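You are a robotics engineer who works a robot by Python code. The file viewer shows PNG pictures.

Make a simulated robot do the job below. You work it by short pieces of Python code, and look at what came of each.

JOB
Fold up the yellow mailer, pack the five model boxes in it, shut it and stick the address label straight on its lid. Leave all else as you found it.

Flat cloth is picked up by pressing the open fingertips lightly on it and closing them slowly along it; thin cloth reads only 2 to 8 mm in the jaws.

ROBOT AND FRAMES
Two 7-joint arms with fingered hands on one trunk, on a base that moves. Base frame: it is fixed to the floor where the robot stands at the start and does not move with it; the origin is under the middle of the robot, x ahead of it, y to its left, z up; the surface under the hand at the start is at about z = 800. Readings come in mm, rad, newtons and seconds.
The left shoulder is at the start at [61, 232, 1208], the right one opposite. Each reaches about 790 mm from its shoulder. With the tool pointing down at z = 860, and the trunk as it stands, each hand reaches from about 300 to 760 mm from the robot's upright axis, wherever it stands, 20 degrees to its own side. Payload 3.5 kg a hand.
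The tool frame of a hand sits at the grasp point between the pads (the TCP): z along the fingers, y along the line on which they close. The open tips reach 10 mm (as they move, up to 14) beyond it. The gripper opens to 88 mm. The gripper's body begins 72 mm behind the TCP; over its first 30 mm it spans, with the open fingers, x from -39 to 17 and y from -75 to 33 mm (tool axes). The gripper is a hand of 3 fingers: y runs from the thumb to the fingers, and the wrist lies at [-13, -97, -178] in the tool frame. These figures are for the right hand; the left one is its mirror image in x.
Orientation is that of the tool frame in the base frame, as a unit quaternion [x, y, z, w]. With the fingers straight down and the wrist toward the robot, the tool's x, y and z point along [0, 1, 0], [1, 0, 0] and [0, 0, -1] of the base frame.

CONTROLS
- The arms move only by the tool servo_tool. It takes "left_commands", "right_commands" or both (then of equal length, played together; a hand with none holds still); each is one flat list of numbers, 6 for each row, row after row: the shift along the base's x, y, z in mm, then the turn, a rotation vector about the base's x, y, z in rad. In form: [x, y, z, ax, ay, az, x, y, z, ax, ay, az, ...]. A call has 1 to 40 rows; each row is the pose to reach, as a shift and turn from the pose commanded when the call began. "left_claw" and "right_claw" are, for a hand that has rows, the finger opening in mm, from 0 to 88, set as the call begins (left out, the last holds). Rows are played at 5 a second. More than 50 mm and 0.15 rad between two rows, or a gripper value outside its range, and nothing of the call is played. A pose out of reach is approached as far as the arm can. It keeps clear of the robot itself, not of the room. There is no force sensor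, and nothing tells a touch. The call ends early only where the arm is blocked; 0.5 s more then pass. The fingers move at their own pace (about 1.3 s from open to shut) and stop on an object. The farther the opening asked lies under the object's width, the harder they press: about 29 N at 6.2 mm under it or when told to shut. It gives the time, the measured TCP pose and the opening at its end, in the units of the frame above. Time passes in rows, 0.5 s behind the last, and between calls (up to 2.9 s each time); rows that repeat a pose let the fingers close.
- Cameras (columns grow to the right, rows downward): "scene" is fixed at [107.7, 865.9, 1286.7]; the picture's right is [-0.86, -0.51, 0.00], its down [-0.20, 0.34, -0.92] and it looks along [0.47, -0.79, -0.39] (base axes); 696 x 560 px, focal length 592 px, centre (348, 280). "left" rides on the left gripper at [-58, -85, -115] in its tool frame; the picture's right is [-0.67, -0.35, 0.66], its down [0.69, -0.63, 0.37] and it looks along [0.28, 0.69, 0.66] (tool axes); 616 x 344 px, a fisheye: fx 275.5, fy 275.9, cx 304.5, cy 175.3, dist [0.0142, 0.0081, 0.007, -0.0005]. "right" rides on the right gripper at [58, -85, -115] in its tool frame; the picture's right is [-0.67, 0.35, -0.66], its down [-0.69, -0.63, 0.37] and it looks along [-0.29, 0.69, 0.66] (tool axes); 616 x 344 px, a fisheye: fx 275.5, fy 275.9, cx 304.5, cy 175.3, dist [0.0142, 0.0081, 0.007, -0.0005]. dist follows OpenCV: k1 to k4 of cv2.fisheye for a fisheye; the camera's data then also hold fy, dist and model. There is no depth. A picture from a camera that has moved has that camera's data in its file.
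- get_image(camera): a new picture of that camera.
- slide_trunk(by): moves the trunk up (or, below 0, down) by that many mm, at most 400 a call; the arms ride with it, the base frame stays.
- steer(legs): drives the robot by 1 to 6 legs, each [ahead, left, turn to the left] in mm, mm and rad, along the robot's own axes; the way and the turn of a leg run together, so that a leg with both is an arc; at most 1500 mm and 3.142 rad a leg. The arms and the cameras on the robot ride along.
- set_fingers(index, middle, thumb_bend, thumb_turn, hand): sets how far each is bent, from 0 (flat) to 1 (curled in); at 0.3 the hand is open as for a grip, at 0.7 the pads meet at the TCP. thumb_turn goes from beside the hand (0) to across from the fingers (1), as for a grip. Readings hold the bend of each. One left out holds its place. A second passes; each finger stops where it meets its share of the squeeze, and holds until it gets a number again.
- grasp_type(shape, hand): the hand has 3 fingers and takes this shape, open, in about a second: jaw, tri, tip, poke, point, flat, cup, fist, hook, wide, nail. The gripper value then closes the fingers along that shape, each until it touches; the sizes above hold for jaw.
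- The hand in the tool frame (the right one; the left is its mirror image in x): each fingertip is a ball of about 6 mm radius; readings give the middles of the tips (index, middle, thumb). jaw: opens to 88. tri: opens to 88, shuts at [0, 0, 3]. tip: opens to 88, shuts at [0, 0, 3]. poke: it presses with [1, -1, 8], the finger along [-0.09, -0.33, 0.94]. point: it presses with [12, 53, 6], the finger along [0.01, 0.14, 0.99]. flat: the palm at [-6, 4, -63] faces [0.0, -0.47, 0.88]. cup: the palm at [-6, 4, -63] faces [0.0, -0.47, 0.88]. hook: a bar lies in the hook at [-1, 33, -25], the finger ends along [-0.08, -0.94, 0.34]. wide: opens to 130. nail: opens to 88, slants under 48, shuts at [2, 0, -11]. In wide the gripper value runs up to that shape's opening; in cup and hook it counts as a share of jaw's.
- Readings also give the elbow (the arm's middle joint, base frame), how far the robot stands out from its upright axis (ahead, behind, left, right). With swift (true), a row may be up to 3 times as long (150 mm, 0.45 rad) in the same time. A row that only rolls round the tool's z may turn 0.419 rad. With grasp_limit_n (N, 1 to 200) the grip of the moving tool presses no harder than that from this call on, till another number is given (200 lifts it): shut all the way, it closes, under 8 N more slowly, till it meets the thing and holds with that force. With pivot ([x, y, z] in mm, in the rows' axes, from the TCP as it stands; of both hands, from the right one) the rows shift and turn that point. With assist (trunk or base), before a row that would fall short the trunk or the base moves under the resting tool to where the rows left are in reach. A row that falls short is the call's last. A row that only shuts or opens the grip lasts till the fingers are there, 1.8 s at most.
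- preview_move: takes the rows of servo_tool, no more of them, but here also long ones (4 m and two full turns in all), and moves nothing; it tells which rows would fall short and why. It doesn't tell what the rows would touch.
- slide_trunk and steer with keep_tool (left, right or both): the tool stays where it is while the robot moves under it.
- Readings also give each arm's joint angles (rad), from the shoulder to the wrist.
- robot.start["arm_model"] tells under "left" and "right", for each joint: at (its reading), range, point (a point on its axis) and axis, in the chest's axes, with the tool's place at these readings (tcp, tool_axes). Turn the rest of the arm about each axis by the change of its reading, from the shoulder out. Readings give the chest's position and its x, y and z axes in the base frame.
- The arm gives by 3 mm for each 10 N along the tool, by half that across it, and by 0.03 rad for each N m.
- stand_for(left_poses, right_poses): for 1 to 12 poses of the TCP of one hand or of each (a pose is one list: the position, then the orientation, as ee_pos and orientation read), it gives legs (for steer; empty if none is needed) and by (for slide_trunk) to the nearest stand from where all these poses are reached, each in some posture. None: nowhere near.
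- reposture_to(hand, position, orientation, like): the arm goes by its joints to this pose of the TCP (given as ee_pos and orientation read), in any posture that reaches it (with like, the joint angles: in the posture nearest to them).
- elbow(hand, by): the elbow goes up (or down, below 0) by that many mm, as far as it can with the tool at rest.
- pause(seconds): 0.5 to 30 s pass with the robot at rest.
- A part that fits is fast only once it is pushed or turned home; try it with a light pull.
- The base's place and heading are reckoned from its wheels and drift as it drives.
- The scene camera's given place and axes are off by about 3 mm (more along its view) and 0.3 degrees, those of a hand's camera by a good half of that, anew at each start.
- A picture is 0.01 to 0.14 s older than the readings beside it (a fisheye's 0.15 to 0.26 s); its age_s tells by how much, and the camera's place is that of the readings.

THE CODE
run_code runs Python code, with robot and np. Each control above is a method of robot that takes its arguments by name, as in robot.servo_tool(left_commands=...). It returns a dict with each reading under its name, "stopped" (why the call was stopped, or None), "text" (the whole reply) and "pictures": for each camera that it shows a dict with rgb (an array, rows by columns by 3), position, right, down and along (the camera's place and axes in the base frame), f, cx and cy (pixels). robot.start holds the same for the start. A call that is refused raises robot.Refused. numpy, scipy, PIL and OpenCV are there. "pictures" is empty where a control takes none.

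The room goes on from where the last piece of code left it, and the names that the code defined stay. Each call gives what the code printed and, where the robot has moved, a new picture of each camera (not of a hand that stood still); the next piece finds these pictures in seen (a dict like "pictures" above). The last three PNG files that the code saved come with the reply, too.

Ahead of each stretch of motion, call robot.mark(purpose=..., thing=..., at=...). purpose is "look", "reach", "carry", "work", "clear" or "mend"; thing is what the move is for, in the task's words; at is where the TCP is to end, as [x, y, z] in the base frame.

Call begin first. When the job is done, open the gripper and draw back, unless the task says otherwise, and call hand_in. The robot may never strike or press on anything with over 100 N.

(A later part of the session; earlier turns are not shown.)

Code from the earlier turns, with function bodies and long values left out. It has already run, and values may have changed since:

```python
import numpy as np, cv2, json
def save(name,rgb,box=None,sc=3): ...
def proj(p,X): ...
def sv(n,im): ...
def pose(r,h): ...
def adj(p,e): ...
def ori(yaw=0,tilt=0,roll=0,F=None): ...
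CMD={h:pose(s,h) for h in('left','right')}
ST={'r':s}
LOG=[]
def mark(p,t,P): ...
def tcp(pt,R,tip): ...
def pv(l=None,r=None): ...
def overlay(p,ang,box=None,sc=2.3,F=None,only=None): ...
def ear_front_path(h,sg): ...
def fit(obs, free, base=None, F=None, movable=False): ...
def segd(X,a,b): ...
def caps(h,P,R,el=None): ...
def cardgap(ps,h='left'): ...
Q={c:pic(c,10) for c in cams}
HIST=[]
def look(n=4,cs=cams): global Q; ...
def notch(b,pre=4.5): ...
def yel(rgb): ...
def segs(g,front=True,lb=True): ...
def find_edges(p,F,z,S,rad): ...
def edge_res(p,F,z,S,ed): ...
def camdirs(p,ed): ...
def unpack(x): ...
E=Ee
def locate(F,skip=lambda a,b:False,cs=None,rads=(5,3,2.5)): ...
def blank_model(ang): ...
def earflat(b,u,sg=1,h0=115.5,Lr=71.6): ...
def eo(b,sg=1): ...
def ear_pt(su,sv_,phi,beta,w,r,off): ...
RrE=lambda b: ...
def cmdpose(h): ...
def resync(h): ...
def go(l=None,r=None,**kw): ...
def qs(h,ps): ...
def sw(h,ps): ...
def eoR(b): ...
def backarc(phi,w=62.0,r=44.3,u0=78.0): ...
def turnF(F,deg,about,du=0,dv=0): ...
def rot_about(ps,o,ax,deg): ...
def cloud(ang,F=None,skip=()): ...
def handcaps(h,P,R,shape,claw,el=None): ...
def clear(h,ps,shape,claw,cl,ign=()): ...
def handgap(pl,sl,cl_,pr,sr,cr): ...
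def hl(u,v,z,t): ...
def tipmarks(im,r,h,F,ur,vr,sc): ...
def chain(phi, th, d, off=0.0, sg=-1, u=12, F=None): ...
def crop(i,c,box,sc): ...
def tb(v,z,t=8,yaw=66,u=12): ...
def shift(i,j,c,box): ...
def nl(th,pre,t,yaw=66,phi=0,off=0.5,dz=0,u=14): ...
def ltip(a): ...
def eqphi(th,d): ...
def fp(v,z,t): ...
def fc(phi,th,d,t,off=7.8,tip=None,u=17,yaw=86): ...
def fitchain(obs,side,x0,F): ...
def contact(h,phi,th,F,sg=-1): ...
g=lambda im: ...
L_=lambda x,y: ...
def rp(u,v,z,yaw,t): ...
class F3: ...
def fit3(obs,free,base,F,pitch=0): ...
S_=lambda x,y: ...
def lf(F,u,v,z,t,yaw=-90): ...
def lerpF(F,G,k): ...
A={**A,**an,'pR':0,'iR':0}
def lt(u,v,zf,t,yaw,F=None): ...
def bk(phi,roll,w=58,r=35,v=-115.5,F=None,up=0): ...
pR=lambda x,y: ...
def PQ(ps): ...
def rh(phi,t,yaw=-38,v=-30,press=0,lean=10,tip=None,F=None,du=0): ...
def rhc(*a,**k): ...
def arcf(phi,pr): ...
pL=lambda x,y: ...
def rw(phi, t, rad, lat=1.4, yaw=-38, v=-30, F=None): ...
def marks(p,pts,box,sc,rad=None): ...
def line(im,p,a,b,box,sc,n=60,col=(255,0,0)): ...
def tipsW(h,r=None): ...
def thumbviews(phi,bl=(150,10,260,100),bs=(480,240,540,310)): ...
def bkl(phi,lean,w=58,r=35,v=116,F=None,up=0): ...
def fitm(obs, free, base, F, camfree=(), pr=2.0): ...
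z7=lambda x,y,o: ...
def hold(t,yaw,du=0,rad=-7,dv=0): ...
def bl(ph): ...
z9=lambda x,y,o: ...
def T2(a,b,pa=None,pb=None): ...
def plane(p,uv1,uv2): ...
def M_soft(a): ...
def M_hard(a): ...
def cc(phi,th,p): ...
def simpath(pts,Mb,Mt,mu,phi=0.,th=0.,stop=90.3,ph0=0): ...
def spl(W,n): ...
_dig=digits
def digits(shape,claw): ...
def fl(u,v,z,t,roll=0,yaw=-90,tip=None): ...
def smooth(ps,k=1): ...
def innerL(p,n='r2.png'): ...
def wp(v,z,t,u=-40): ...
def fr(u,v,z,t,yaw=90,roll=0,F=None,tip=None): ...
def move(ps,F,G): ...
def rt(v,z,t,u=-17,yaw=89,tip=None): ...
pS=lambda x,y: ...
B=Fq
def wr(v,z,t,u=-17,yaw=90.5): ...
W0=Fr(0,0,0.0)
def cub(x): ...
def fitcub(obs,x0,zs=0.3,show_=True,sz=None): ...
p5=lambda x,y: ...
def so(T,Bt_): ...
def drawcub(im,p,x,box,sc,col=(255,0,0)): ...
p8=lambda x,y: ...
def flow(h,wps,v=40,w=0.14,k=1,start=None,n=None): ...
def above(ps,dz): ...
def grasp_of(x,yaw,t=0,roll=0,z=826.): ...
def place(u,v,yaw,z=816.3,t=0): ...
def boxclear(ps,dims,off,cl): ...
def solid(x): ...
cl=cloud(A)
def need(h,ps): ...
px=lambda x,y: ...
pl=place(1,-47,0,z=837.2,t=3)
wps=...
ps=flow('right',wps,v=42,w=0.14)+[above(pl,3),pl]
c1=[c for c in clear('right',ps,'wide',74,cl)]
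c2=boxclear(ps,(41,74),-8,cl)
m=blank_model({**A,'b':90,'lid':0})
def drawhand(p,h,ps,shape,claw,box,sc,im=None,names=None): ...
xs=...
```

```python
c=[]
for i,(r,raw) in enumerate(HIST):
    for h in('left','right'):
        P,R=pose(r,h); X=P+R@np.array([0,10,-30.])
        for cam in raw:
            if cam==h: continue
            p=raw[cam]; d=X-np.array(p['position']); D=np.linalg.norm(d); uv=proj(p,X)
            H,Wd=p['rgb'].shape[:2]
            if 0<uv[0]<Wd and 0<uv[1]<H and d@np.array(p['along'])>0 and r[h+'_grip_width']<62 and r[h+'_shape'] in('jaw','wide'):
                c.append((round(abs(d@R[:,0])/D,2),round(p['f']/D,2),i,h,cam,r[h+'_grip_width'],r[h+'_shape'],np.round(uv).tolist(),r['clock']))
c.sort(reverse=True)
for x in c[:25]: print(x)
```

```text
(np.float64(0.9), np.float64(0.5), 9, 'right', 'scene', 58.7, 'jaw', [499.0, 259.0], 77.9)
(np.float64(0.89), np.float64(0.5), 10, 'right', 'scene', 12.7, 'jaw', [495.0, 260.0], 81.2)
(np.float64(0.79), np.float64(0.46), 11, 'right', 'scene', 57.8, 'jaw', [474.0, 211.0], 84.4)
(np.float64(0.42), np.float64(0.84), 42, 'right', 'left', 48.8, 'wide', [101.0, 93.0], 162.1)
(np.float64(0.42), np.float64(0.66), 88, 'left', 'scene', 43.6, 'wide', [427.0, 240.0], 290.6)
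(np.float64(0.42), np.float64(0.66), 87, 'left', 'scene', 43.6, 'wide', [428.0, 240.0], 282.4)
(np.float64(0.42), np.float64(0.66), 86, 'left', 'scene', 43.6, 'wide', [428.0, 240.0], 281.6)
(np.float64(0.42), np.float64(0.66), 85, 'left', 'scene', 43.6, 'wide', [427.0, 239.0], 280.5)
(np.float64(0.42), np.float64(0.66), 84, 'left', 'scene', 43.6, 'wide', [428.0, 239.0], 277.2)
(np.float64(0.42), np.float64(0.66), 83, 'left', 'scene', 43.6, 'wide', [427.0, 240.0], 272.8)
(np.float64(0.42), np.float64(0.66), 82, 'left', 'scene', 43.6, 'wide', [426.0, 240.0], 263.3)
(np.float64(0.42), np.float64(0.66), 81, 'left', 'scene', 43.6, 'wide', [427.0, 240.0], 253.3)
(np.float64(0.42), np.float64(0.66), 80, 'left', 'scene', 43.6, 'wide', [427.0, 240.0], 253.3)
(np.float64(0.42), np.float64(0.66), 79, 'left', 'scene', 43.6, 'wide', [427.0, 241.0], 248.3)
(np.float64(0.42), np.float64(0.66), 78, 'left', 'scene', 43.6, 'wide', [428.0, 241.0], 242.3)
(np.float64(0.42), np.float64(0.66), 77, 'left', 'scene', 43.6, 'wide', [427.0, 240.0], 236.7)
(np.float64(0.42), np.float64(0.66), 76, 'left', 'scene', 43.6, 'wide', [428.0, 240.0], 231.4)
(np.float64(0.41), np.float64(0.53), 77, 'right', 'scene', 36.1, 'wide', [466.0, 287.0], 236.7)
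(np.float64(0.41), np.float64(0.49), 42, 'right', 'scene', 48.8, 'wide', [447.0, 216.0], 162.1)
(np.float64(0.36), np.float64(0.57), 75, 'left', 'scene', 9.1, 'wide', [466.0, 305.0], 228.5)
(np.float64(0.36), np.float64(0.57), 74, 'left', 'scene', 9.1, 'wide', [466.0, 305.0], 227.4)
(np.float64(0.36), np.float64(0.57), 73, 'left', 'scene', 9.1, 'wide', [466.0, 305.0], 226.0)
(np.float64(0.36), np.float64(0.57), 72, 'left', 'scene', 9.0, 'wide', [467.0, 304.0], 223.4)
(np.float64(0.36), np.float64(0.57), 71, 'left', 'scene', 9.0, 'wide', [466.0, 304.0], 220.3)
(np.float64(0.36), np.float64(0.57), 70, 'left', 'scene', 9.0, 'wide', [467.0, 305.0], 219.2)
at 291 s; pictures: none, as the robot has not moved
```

```python
def sideview(p,r,h,x=7,sc=4,yr=(-60,70),zr=(-85,20)):
    P,R=pose(r,h); m=-1 if h=='left' else 1
    ys=np.arange(yr[0],yr[1],1/sc); zs=np.arange(zr[0],zr[1],1/sc); Y,Z=np.meshgrid(ys,zs)
    X=P+np.stack([np.full_like(Y,x*m),Y,Z],-1)@R.T; uv=proj(p,X).astype(np.float32)
    im=cv2.remap(p['rgb'],uv[...,0],uv[...,1],cv2.INTER_CUBIC); im=(255*(im/255.)**0.5).astype(np.uint8)
    f=lambda y,z:(int((y-yr[0])*sc),int((z-zr[0])*sc))
    for y in range(-60,70,10):
        for z in range(-80,20,10): cv2.drawMarker(im,f(y,z),(0,0,255),cv2.MARKER_CROSS,4,1)
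        cv2.putText(im,str(y),(f(y,0)[0]-8,12),0,0.35,(255,0,0),1)
    for z in range(-80,20,10): cv2.putText(im,str(z),(2,f(0,z)[1]+4),0,0.35,(255,0,0),1)
    for n,(a,b,rd) in digits('jaw',r[h+'_grip_width']).items():
        if n.startswith('ix'): cv2.line(im,f(*a[1:]),f(*b[1:]),(255,0,0),1)
    t=r[h+'_fingertips'][0]; cv2.circle(im,f(*t[1:]),6*sc,(0,255,0),1)
    return im
L=[(i,h,r[h+'_grip_width']) for i,(r,raw) in enumerate(HIST) for h in('left','right') if h in raw and r[h+'_shape'] in('jaw','wide') and r[h+'_grip_width']<62]
print(L)
ims=[]
for i,h in((72,'left'),(88,'left'),(10,'right'),(77,'right')):
    r,raw=HIST[i]
    if h in raw: ims.append(sideview(adj(raw[h],E[h]),r,h,sc=5))
while len(ims)<4: ims.append(ims[-1]*0)
sv('sv.png',np.vstack([np.hstack(ims[:2]),np.hstack(ims[2:])]))
```

```text
[(9, 'right', 58.7), (10, 'right', 12.7), (11, 'right', 57.8), (42, 'right', 48.8), (43, 'right', 48.8), (50, 'left', 48.7), (51, 'left', 0.3), (52, 'left', 0.3), (53, 'left', 0.3), (63, 'left', 13.0), (64, 'left', 10.7), (65, 'left', 16.5), (66, 'left', 9.4), (67, 'left', 8.6), (68, 'left', 9.4), (69, 'left', 9.0), (70, 'left', 9.0), (71, 'left', 9.0), (72, 'left', 9.0), (73, 'left', 9.1), (73, 'right', 6.5), (74, 'left', 9.1), (74, 'right', 6.1), (75, 'left', 9.1), (75, 'right', 34.7), (76, 'left', 43.6), (77, 'left', 43.6), (77, 'right', 36.1), (78, 'left', 43.6), (79, 'left', 43.6), (80, 'left', 43.6), (81, 'left', 43.6), (82, 'left', 43.6), (83, 'left', 43.6), (84, 'left', 43.6), (85, 'left', 43.6), (86, 'left', 43.6), (87, 'left', 43.6), (88, 'left', 43.6)]
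at 291 s; pictures: sv.png
```

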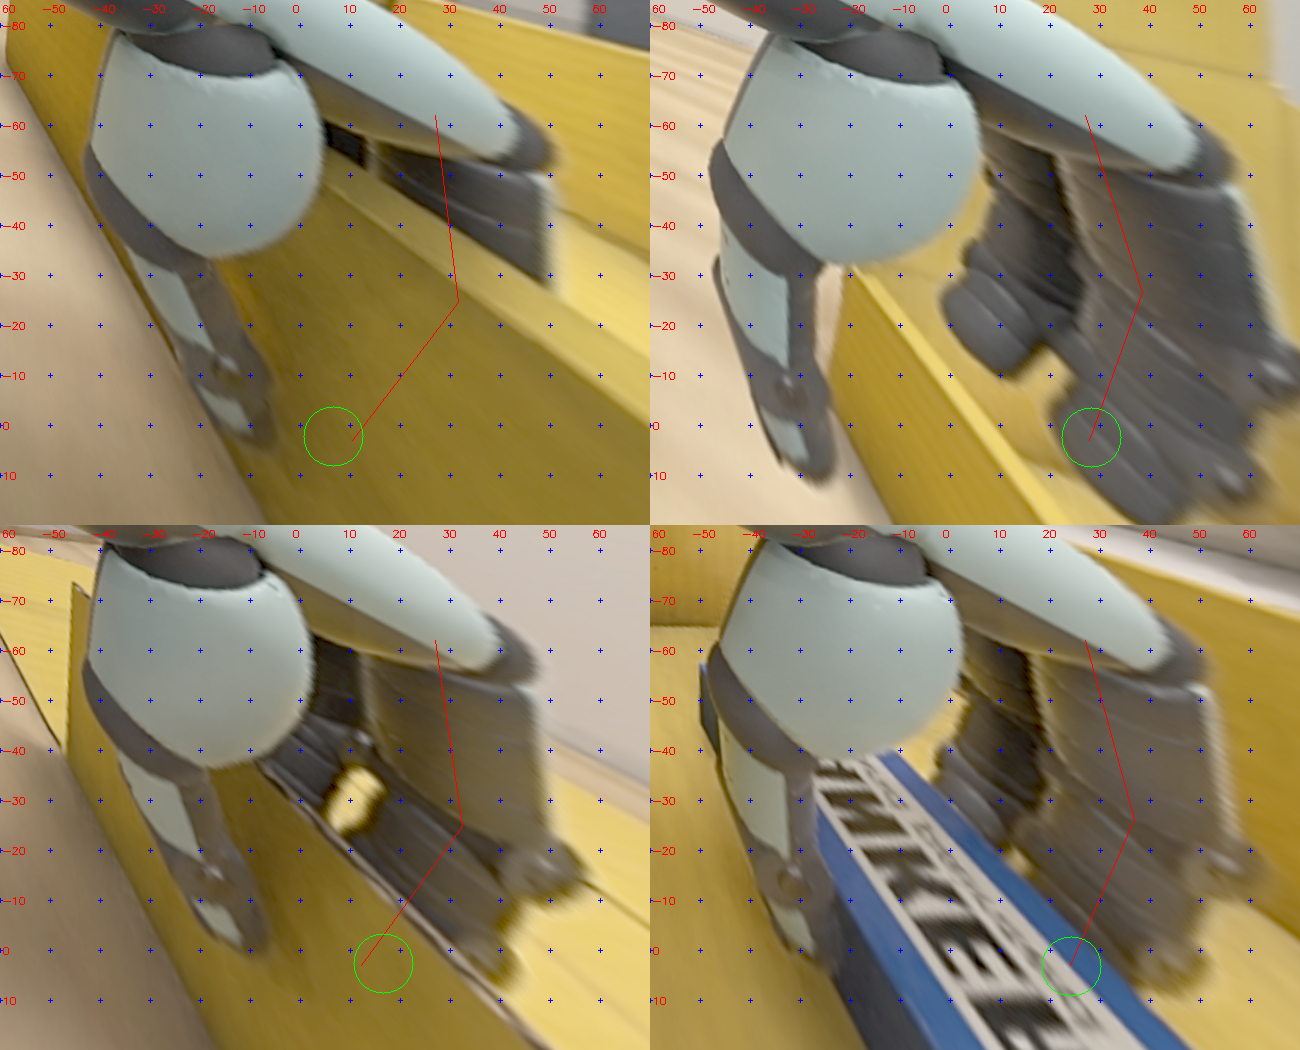

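```python
def lidgeo(lam,b=86):
    H=np.array([77+72.5*np.cos(np.radians(b)),1+72.5*np.sin(np.radians(b))]); l=np.radians(lam)
    return H,H+148.5*np.array([-np.sin(l),np.cos(l)])
def Aof(lam,tau=0,w=0,b=86): return {**A,'b':b,'lid':lam+90-b,'t':tau,'wL':w,'wR':w}
def dirv(a): a=np.radians(a); return np.array([-np.sin(a),np.cos(a)])
Cr=np.array([-3,17.5,-53.5])
def tuckpose(lam,tau,t,v=0,b=86,off=(0,0)):
    H,C=lidgeo(lam,b); e=C+67*dirv(lam+tau)+off
    return tcp(B.w(e[0],v,e[1]),ori(0,t,0,B),Cr)
def clr2(h,ps,claw,As,el=None):
    out=[]
    for p,a,c in zip(ps,As,claw if np.ndim(claw) else [claw]*len(ps)):
        T,N=cloud(a); d={}
        for n,(a_,b_,rd) in handcaps(h,p[0],p[1],'jaw',c,el).items():
            dd,j=T.query(a_+np.linspace(0,1,9)[:,None]*(b_-a_)); k=dd.argmin(); d[n]=(round(dd[k]-rd-1.5),N[j[k]])
        out.append({n:x for n,x in sorted(d.items(),key=lambda z:z[1][0])[:6]})
    return out
st1=[(-5.5,0,23),(-4,6,30),(-2.5,12,37.5),(-1,18,45),(0.5,24,52.5),(2,30,60),(3,37,68),(4,44,76),(4,51,83),(4,57,88)]
st2=[(4,61,89),(4,66,89),(4,73,88),(3,81,87),(2,90,86),(1,98,85),(0,106,84),(0,112,84)]
p1=[tuckpose(*s) for s in st1]; p2=[tuckpose(*s) for s in st2]
for s,p,c in zip(st1+st2,p1+p2,clr2('right',p1+p2,[28]*len(p1)+[45,65,85]+[105]*5,[Aof(s[0],s[1]) for s in st1+st2])):
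    print(s,np.round(B.l(p[0])),np.round(B.l(p[0]+p[1]@[-13,-97,-178])),c)
```

```text
(-5.5, 0, 23) [108.   3. 232.] [-51. -10. 358.] {'th1': (-2, 'lid'), 'palm1': (-1, 't'), 'palm2': (-1, 't'), 'ix2': (1, 't'), 'md2': (1, 't'), 'th2': (8, 't')}
(-4, 6, 30) [102.   3. 233.] [-71. -10. 339.] {'palm1': (-1, 't'), 'palm2': (-1, 't'), 'th1': (-1, 'lid'), 'ix2': (1, 't'), 'md2': (1, 't'), 'th2': (8, 't')}
(-2.5, 12, 37.5) [ 96.   3. 235.] [-89. -10. 317.] {'palm1': (-1, 't'), 'palm2': (-1, 't'), 'th1': (-1, 'lid'), 'ix2': (1, 't'), 'md2': (1, 't'), 'th2': (8, 't')}
(-1, 18, 45) [ 91.   3. 236.] [-104.  -10.  293.] {'palm1': (-1, 't'), 'palm2': (-1, 't'), 'th1': (-1, 'lid'), 'ix2': (1, 't'), 'md2': (1, 't'), 'th2': (8, 't')}
(0.5, 24, 52.5) [ 85.   3. 236.] [-115.  -10.  268.] {'th1': (-2, 'lid'), 'palm1': (-1, 't'), 'palm2': (-1, 't'), 'ix2': (1, 't'), 'md2': (1, 't'), 'th2': (8, 't')}
(2, 30, 60) [ 79.   3. 237.] [-124.  -10.  242.] {'th1': (-2, 'lid'), 'palm1': (-1, 't'), 'palm2': (-1, 't'), 'ix2': (1, 't'), 'md2': (1, 't'), 'th2': (8, 't')}
(3, 37, 68) [ 74.   3. 237.] [-127.  -10.  213.] {'th1': (-2, 'lid'), 'palm1': (-1, 't'), 'palm2': (-1, 't'), 'ix2': (1, 't'), 'md2': (1, 't'), 'th2': (8, 't')}
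(4, 44, 76) [ 70.   3. 236.] [-127.  -10.  185.] {'th1': (-3, 'lid'), 'palm1': (-1, 't'), 'palm2': (-1, 't'), 'ix2': (1, 't'), 'md2': (1, 't'), 'th2': (8, 't')}
(4, 51, 83) [ 68.   3. 236.] [-121.  -10.  161.] {'th1': (-3, 'lid'), 'palm1': (-1, 't'), 'palm2': (-1, 't'), 'ix2': (1, 't'), 'md2': (1, 't'), 'th2': (8, 't')}
(4, 57, 88) [ 66.   3. 235.] [-115.  -10.  144.] {'th1': (-3, 'lid'), 'palm1': (-1, 't'), 'palm2': (-1, 't'), 'ix2': (1, 't'), 'md2': (1, 't'), 'th2': (9, 't')}
(4, 61, 89) [ 64.   3. 231.] [-116.  -10.  137.] {'palm1': (-1, 't'), 'palm2': (-1, 't'), 'th1': (-1, 'lid'), 'ix2': (1, 't'), 'md2': (1, 't'), 'th2': (15, 'lid')}
(4, 66, 89) [ 62.   3. 226.] [-118.  -10.  132.] {'palm1': (-1, 't'), 'palm2': (-1, 't'), 'ix2': (2, 't'), 'th1': (2, 'lid'), 'md2': (2, 't'), 'th2': (18, 'lid')}
(4, 73, 88) [ 59.   3. 217.] [-122.  -10.  126.] {'palm1': (-1, 't'), 'palm2': (-1, 't'), 'ix2': (2, 't'), 'md2': (2, 't'), 'th1': (7, 'lid'), 'wrist': (21, 'f')}
(3, 81, 87) [ 60.   3. 208.] [-123.  -10.  121.] {'palm1': (-1, 't'), 'palm2': (-1, 't'), 'ix2': (2, 't'), 'md2': (2, 't'), 'th1': (10, 'lid'), 'wrist': (17, 'f')}
(2, 90, 86) [ 62.   3. 198.] [-122.  -10.  114.] {'palm1': (-1, 't'), 'palm2': (-1, 't'), 'ix2': (2, 't'), 'md2': (2, 't'), 'wrist': (10, 'f'), 'th1': (11, 'lid')}
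(1, 98, 85) [ 65.   3. 189.] [-121.  -10.  108.] {'palm1': (-1, 't'), 'palm2': (-1, 't'), 'ix2': (2, 't'), 'md2': (2, 't'), 'wrist': (4, 'f'), 'th1': (11, 'lid')}
(0, 106, 84) [ 69.   3. 180.] [-118.  -10.  102.] {'wrist': (-2, 'f'), 'palm1': (-1, 't'), 'palm2': (-1, 't'), 'ix2': (2, 't'), 'md2': (2, 't'), 'cam': (8, 'f')}
(0, 112, 84) [ 71.   3. 174.] [-116.  -10.   96.] {'wrist': (-9, 'f'), 'palm1': (-1, 't'), 'palm2': (-1, 't'), 'ix1': (1, 't'), 'md1': (1, 'lid'), 'ix2': (2, 't')}
at 291 s; pictures: none, as the robot has not moved
```

```python
def _digw(claw):
    if claw<=88: return _dig('jaw',claw)
    a=_dig('jaw',88); b=_dig('wide',130); k=(claw-88)/42
    return {n:(tuple(np.array(a[n][0])*(1-k)+k*np.array(b[n][0])),tuple(np.array(a[n][1])*(1-k)+k*np.array(b[n][1])),a[n][2]) for n in a}
_digits0=digits
def digits(shape,claw): return _digw(claw) if shape in('wide','jaw') else _digits0(shape,claw)
st1=[(-5.5,0,23),(-4,6,30),(-2.5,12,37.5),(-1,18,45),(0.5,24,52.5),(2,30,60),(3,37,67.5),(3.5,43,73.5)]
st2=[(3.5,45,74),(3.5,50,74),(3.5,58,74),(3,68,73),(2.5,80,72),(2,92,71),(1,102,70),(0.5,109,70),(0,112,70)]
p1=[tuckpose(*s) for s in st1]; p2=[tuckpose(*s) for s in st2]
for s,p,c in zip(st2,p2,clr2('right',p2,[45,65,85,105,125]+[130]*4,[Aof(s[0],s[1]) for s in st2])):
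    print(s,np.round(B.l(p[0])),np.round(B.l(p[0]+p[1]@[-13,-97,-178])),c)
pl=CMD['right']
out=flow('right',[above(pl,45),(B.w(2,-38,135),ori(0,8,0,B))],v=42,w=0.14)
ent=tuckpose(-5.5,0,23,off=(-5,5))
app=flow('right',[(B.w(15,-22,235),ori(0,20,0,B)),(B.w(50,-6,300),ori(0,28,0,B)),(B.w(104,3,306),ori(0,25,0,B)),above(ent,45),above(ent,12)],v=36,w=0.14,start=out[-1])+[ent]
A0=Aof(-5.5)
for p,c in zip(out+app,clr2('right',out+app,[98]*len(out)+[80,60,40]+[28]*(len(app)-3),[A0]*len(out+app))): print(np.round(B.l(p[0])),list(c.items())[:3])
print(pv(None,out+app+p1+p2)); print(np.round(qs('right',out+app+p1+p2)[[3,8,12,19,-1]],2))
```

```text
(3.5, 45, 74) [ 69.   3. 234.] [-128.  -10.  190.] {'palm1': (-1, 't'), 'palm2': (-1, 't'), 'ix2': (1, 't'), 'md2': (1, 't'), 'th1': (2, 'lid'), 'th2': (16, 't')}
(3.5, 50, 74) [ 66.   3. 230.] [-132.  -10.  186.] {'palm1': (-1, 't'), 'palm2': (-1, 't'), 'ix2': (2, 't'), 'md2': (2, 't'), 'th1': (9, 'lid'), 'th2': (23, 'lid')}
(3.5, 58, 74) [ 61.   3. 222.] [-137.  -10.  178.] {'palm1': (-1, 't'), 'palm2': (-1, 't'), 'ix2': (2, 't'), 'md2': (2, 't'), 'th1': (18, 'lid'), 'ix1': (25, 't')}
(3, 68, 73) [ 57.   3. 211.] [-142.  -10.  170.] {'palm1': (-1, 't'), 'palm2': (-1, 't'), 'ix2': (2, 't'), 'md2': (2, 't'), 'ix1': (25, 't'), 'th3': (25, 't')}
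(2.5, 80, 72) [ 55.   3. 197.] [-145.  -10.  160.] {'palm1': (-1, 't'), 'palm2': (-1, 't'), 'ix2': (2, 't'), 'md2': (2, 't'), 'ix1': (25, 't'), 'th3': (25, 't')}
(2, 92, 71) [ 55.   3. 183.] [-145.  -10.  149.] {'palm1': (-1, 't'), 'palm2': (-1, 't'), 'ix2': (2, 't'), 'md2': (2, 't'), 'ix1': (20, 't'), 'md1': (21, 't')}
(1, 102, 70) [ 58.   3. 172.] [-142.  -10.  142.] {'palm1': (-1, 't'), 'palm2': (-1, 't'), 'ix2': (2, 't'), 'md2': (2, 't'), 'ix1': (11, 't'), 'md1': (11, 't')}
(0.5, 109, 70) [ 62.   3. 165.] [-139.  -10.  134.] {'palm1': (-1, 't'), 'palm2': (-1, 't'), 'ix2': (2, 't'), 'md2': (2, 't'), 'ix1': (3, 't'), 'md1': (3, 'lid')}
(0, 112, 70) [ 64.   3. 162.] [-136.  -10.  132.] {'palm1': (-1, 't'), 'palm2': (-1, 't'), 'ix1': (0, 't'), 'md1': (0, 'lid'), 'ix2': (2, 't'), 'md2': (2, 't')}
[  1. -46.  70.] [('th1', (16, 'f')), ('ix1', (18, 'b')), ('md1', (18, 'b'))]
[  1. -43. 103.] [('ix1', (21, 'lid')), ('md1', (21, 'lid')), ('th1', (27, 'f'))]
[  2. -38. 135.] [('ix1', (24, 'lid')), ('md1', (24, 'lid')), ('ix2', (35, 'lid'))]
[  6. -33. 167.] [('ix1', (31, 'lid')), ('md1', (31, 'lid')), ('ix2', (39, 'lid'))]
[ 10. -28. 198.] [('ix1', (40, 'lid')), ('md1', (40, 'lid')), ('ix2', (44, 't'))]
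[ 17. -22. 229.] [('ix2', (46, 't')), ('md2', (46, 't')), ('ix1', (47, 't'))]
[ 28. -16. 258.] [('ix2', (42, 't')), ('md2', (42, 't')), ('ix1', (44, 't'))]
[ 44. -10. 283.] [('ix1', (30, 't')), ('md1', (30, 't')), ('ix2', (40, 't'))]
[ 68.  -4. 299.] [('ix1', (15, 't')), ('md1', (15, 't')), ('ix2', (41, 't'))]
[ 90.   1. 298.] [('ix1', (9, 't')), ('md1', (9, 't')), ('th1', (21, 't'))]
[101.   3. 279.] [('th1', (9, 't')), ('ix1', (10, 't')), ('md1', (10, 't'))]
[103.   3. 249.] [('th1', (5, 't')), ('ix2', (7, 't')), ('md2', (7, 't'))]
[103.   3. 237.] [('ix2', (0, 't')), ('md2', (0, 't')), ('th1', (3, 't'))]
every row is in reach
[[ 0.63  0.8  -0.64  2.43  1.07 -2.29  2.02]
 [ 0.95  0.72 -0.55  2.33  1.16 -2.45  2.01]
 [ 0.9   0.74 -0.66  2.17  0.91 -2.1   1.85]
 [ 0.75  0.82 -1.13  2.22 -0.3  -1.9   2.14]
 [ 0.66  0.76 -1.26  2.02 -0.52 -1.89  2.32]]
at 291 s; pictures: scene
```

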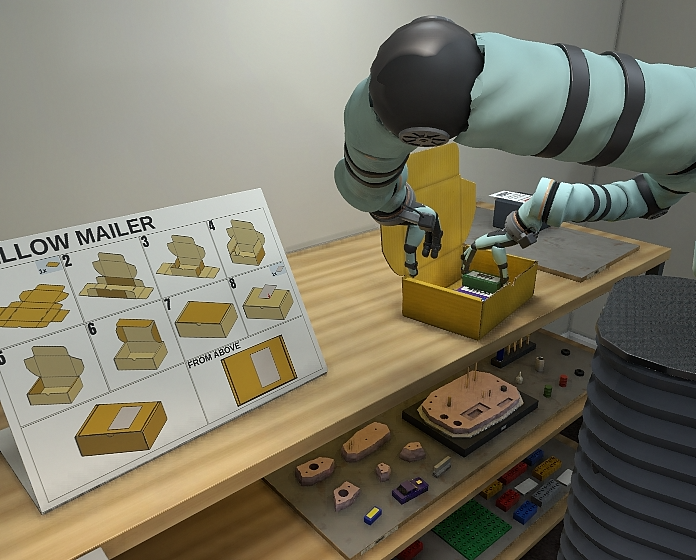

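```python
ent=tuckpose(-5.5,0,23,off=(-2,6))
app=flow('right',[(B.w(15,-22,235),ori(0,20,0,B)),(B.w(48,-6,305),ori(0,28,0,B)),(B.w(106,3,311),ori(0,25,0,B)),above(ent,45),above(ent,12)],v=36,w=0.14,start=out[-1])+[ent]
mark('clear','green model box',out[-1][0])
o=go(None,[pl,pl]+out,rc=98,quiet=True); print(o['stopped'],o['right_grip_width'])
if not o['stopped']:
    mark('reach','tuck flap of the mailer lid',ent[0])
    o=go(None,app,rc=28,grasp_limit_n=200)
    look(3); sv('l.png',overlay(Q['left'],A0,None,2)); sv('r.png',overlay(Q['right'],A0,None,2)); sv('s.png',overlay(Q['scene'],A0,(370,90,570,345),4))
```

```text
None 98.2
t 295.9 stopped None
left tcp(box) [-26.4 233.6 167.4] err [0.8 0.3 1.4] [-0.3  0.2 -0. ] w 43.6 wide [0.5, 0.51, 0.51, 1.0]
   tips tool [[-4.7, 28.3, 2.4], [9.3, 27.7, 2.9], [-0.2, -29.0, 2.5]] box [[-28.8, 205.1, 171.0], [-14.8, 206.8, 170.3], [-29.0, 261.3, 158.9]]
   q [1.674, 1.131, -1.801, 1.869, -0.677, 0.641, 1.658] elbow [291.5, 422.8, 1252.4]
right tcp(box) [105.2   4.  235.6] err [-0.4  1.  -2.1] [-0.2 -0.2  0.2] w 28.0 wide [0.58, 0.58, 0.58, 1.0]
   tips tool [[4.5, 19.6, 3.7], [-8.9, 20.6, 3.7], [0.4, -20.4, 2.2]] box [[124.6, 8.6, 239.9], [125.6, -4.8, 240.3], [87.3, 4.3, 225.6]]
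   q [0.901, 0.738, -0.658, 2.171, 0.915, -2.115, 1.847] elbow [279.5, -389.4, 1048.0]
chest [4.5, 0.3, 1184.9] [-1.4, 4.1, 0.002]
at 296 s; pictures: scene, right, l.png, r.png, s.png
```

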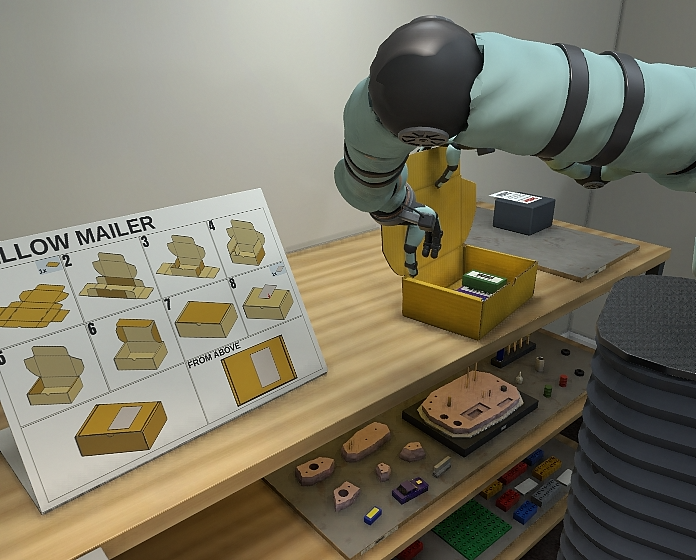

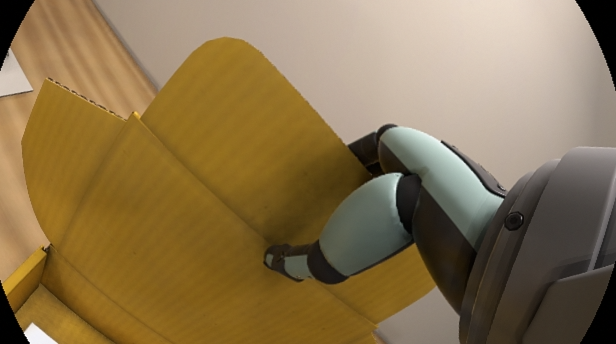

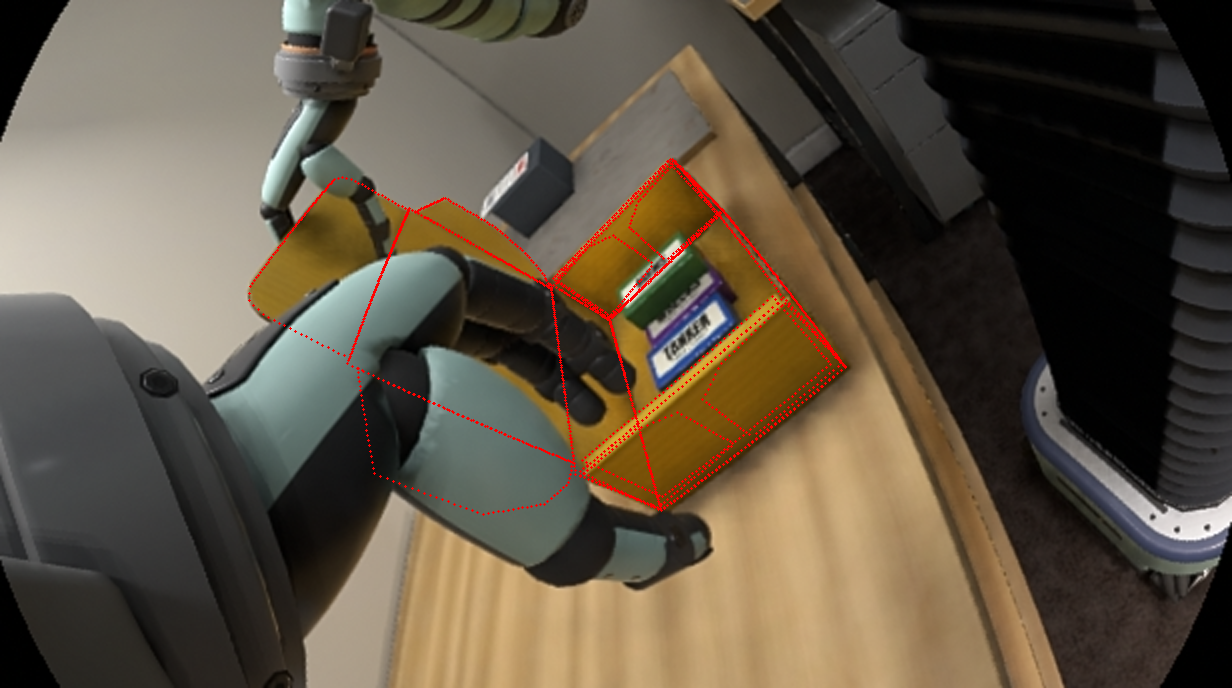

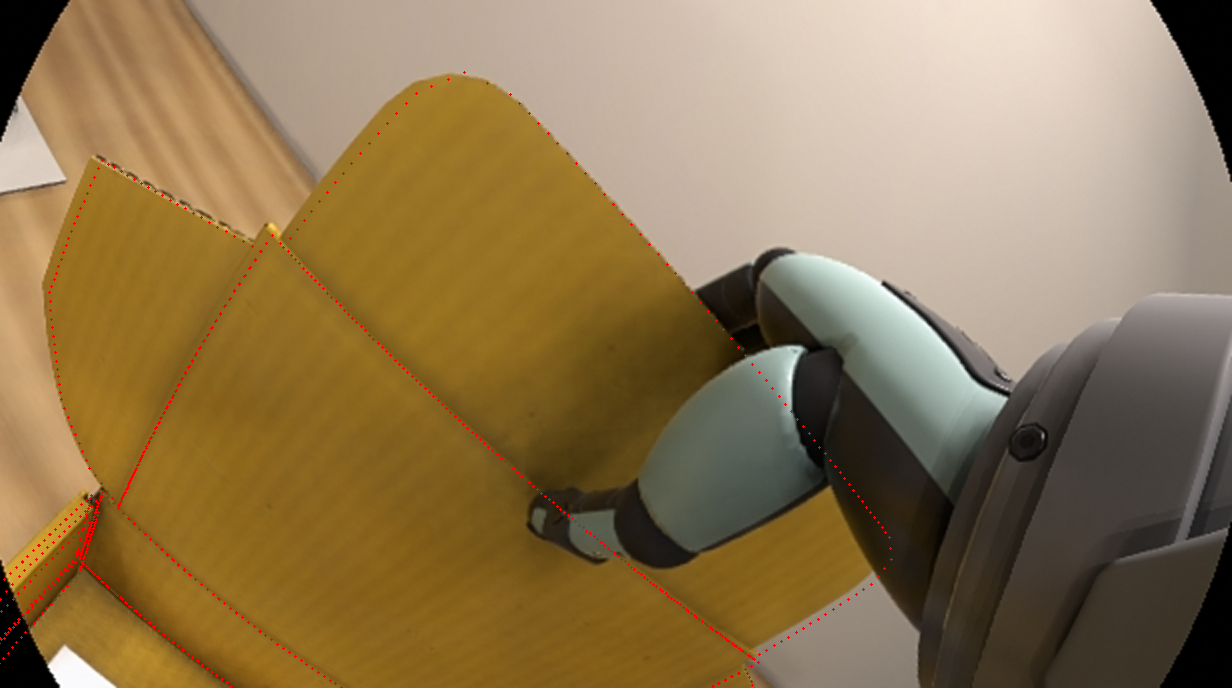

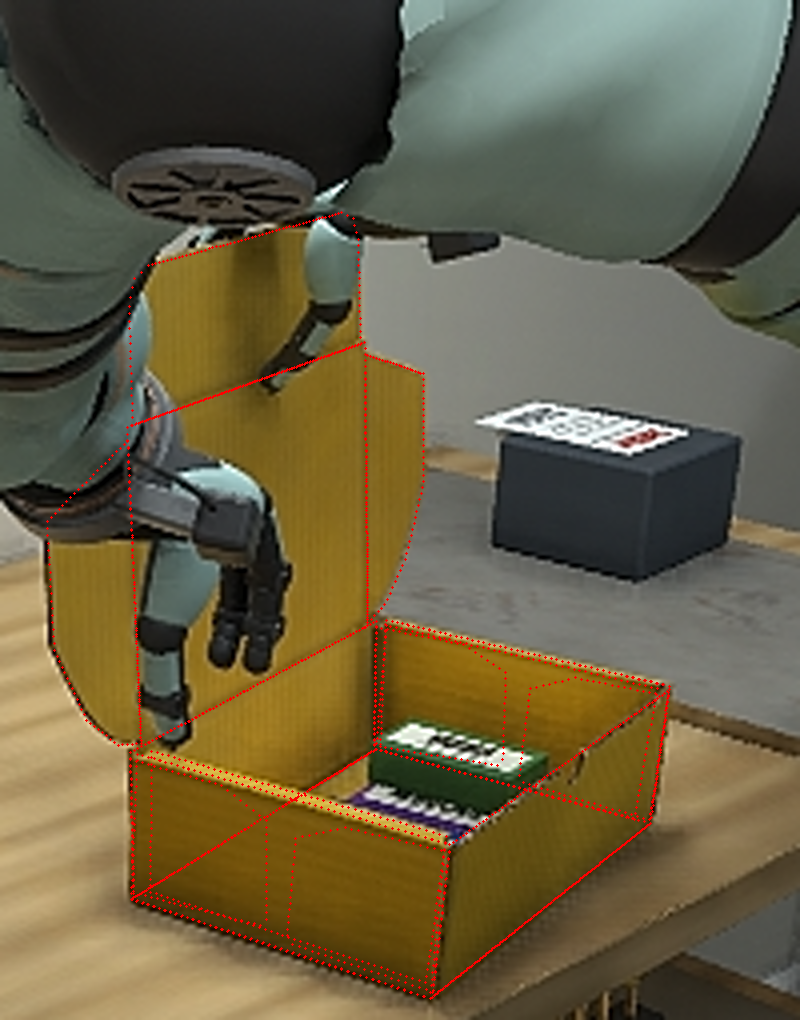

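```python
p1=[tuckpose(*st1[0],off=(-1,2))]+[tuckpose(*s,off=(0,1)) for s in st1[1:]]
p1[0]=tuckpose(-5,2,26,off=(-1,2.5))
mark('work','tuck flap of the mailer lid',p2[-1][0])
o=go(None,p1)
A1=Aof(3.5,43)
look(3); sv('l.png',overlay(Q['left'],A1,None,2)); sv('r.png',overlay(Q['right'],A1,None,2)); sv('s.png',overlay(Q['scene'],A1,(370,90,570,345),4))
```

```text
t 298.0 stopped None
left tcp(box) [-26.6 233.3 167.3] err [0.7 0.  1.3] [-0.1  0.2 -0.1] w 43.6 wide [0.5, 0.51, 0.51, 1.0]
   tips tool [[-4.7, 28.3, 2.4], [9.3, 27.7, 2.9], [-0.2, -29.0, 2.5]] box [[-29.0, 204.8, 170.8], [-15.1, 206.4, 170.2], [-29.1, 261.0, 158.9]]
   q [1.672, 1.127, -1.801, 1.866, -0.677, 0.642, 1.656] elbow [293.7, 422.5, 1254.0]
right tcp(box) [ 70.4   3.9 237.7] err [-0.3  0.9  1. ] [0.1 0.2 0.1] w 25.0 wide [0.62, 0.6, 0.59, 1.0]
   tips tool [[4.6, 15.4, 3.2], [-8.5, 16.9, 3.8], [-0.4, -17.2, 1.7]] box [[77.9, 8.5, 251.5], [78.9, -4.6, 252.8], [67.1, 3.6, 220.7]]
   q [0.763, 0.812, -1.201, 2.182, -0.415, -1.937, 2.206] elbow [235.0, -414.3, 1017.3]
chest [2.6, -0.7, 1184.7] [-1.4, 4.1, 0.002]
at 298 s; pictures: scene, right, l.png, r.png, s.png
```

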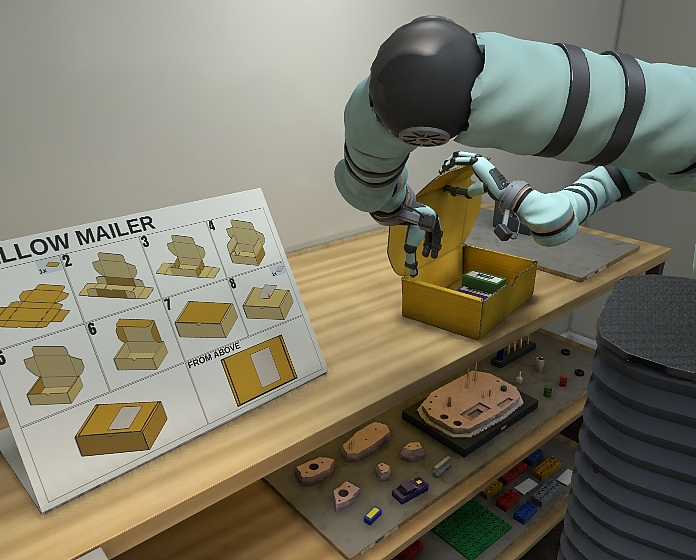

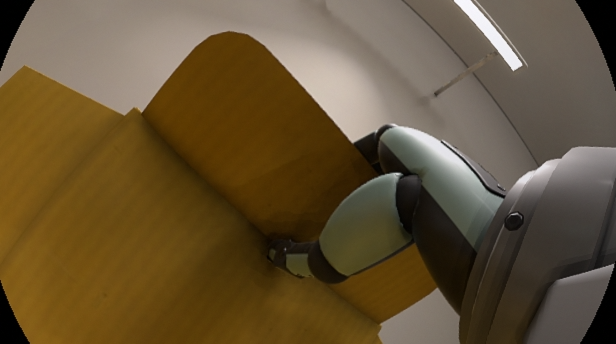

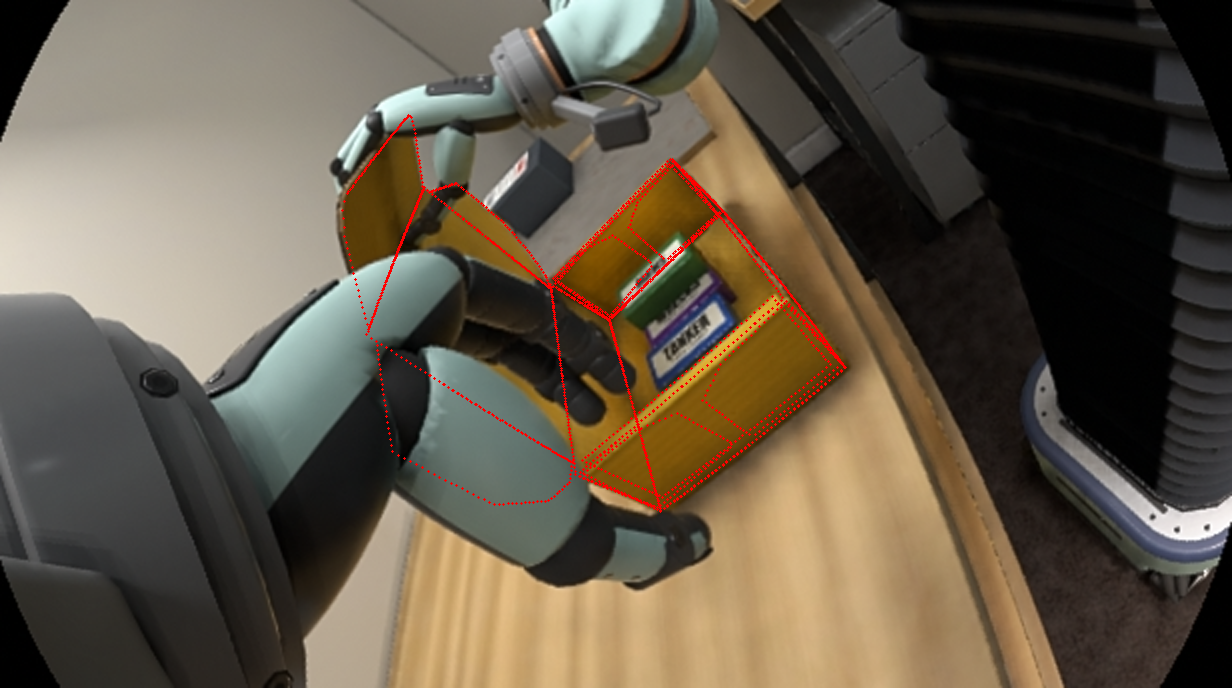

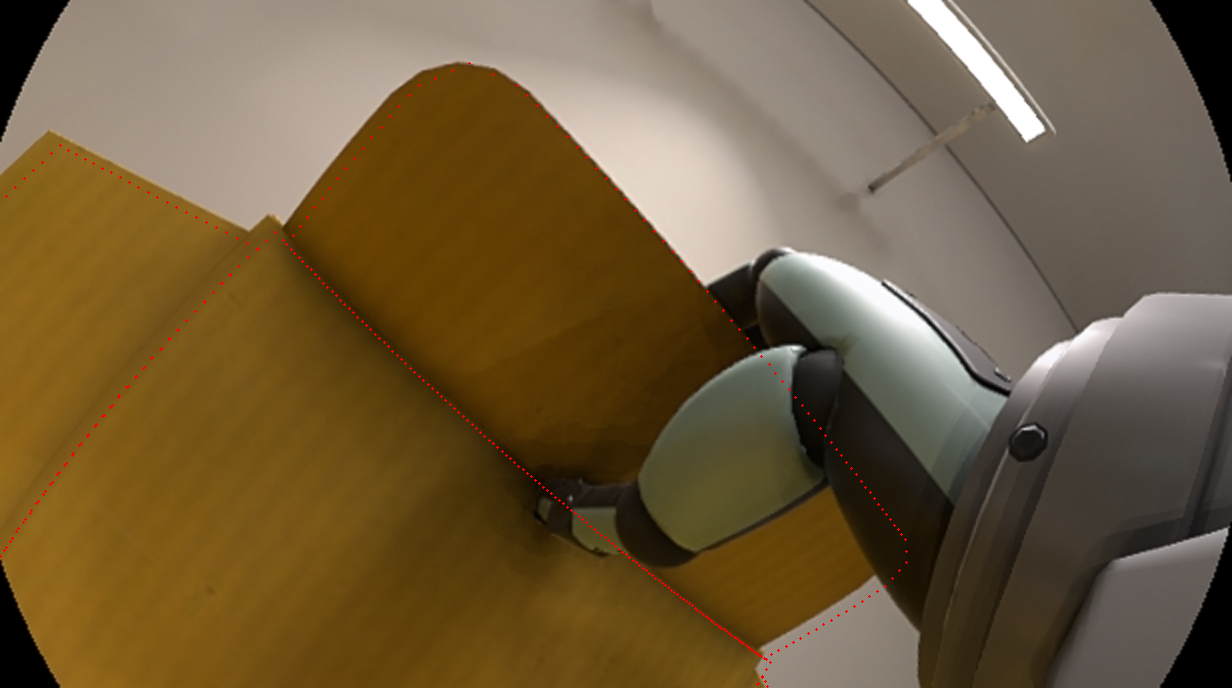

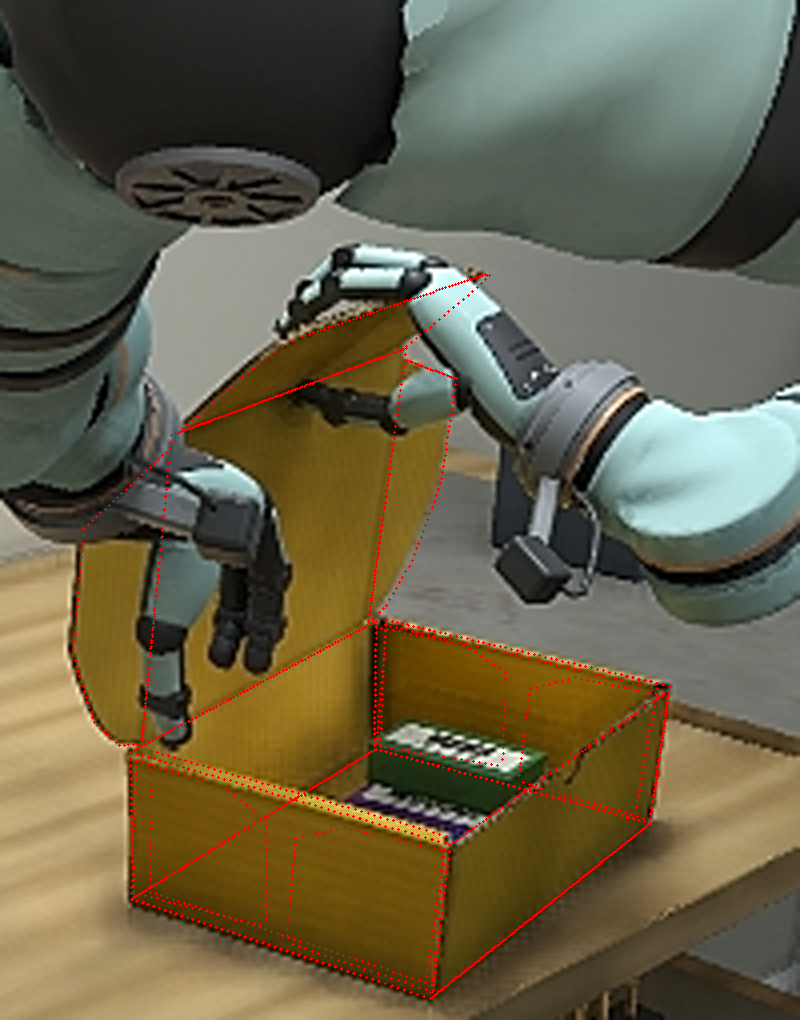

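```python
st2=[(3.5,46,74),(3.5,51,74),(3.5,58,74),(3,68,73),(2.5,80,72),(2,92,71),(1,102,70),(0.5,108,70),(0.5,110,70)]
p2=[tuckpose(*s,off=(-1,0)) for s in st2]
mark('work','tuck flap of the mailer lid',p2[-1][0])
o=go(None,p2,rc=130)
A1=Aof(0.5,110)
look(3); sv('l.png',overlay(Q['left'],A1,None,2)); sv('r.png',overlay(Q['right'],A1,None,2)); sv('s.png',overlay(Q['scene'],A1,(370,90,570,345),4))
```

```text
t 300.4 stopped None
left tcp(box) [-26.6 233.5 167.4] err [0.6 0.2 1.4] [-0.3  0.2 -0.1] w 43.6 wide [0.5, 0.51, 0.51, 1.0]
   tips tool [[-4.7, 28.3, 2.4], [9.3, 27.7, 2.9], [-0.2, -29.0, 2.5]] box [[-29.0, 205.0, 171.0], [-15.1, 206.6, 170.3], [-29.1, 261.2, 158.9]]
   q [1.674, 1.129, -1.801, 1.868, -0.677, 0.642, 1.656] elbow [293.7, 422.5, 1254.0]
right tcp(box) [ 60.    2.6 164.6] err [-1.3 -0.4  1. ] [-0.2 -0.3 -0.1] w 130.0 wide [0.04, 0.15, 0.0, 1.0]
   tips tool [[4.9, 78.5, -22.2], [-9.1, 72.6, -12.2], [-0.5, -71.7, -12.6]] box [[65.6, 7.8, 246.0], [73.0, -6.3, 237.1], [23.9, 2.0, 101.4]]
   q [0.674, 0.761, -1.283, 2.047, -0.508, -1.936, 2.327] elbow [214.5, -408.0, 996.7]
chest [2.7, -0.4, 1184.2] [-1.4, 4.1, 0.002]
at 301 s; pictures: scene, right, l.png, r.png, s.png
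```

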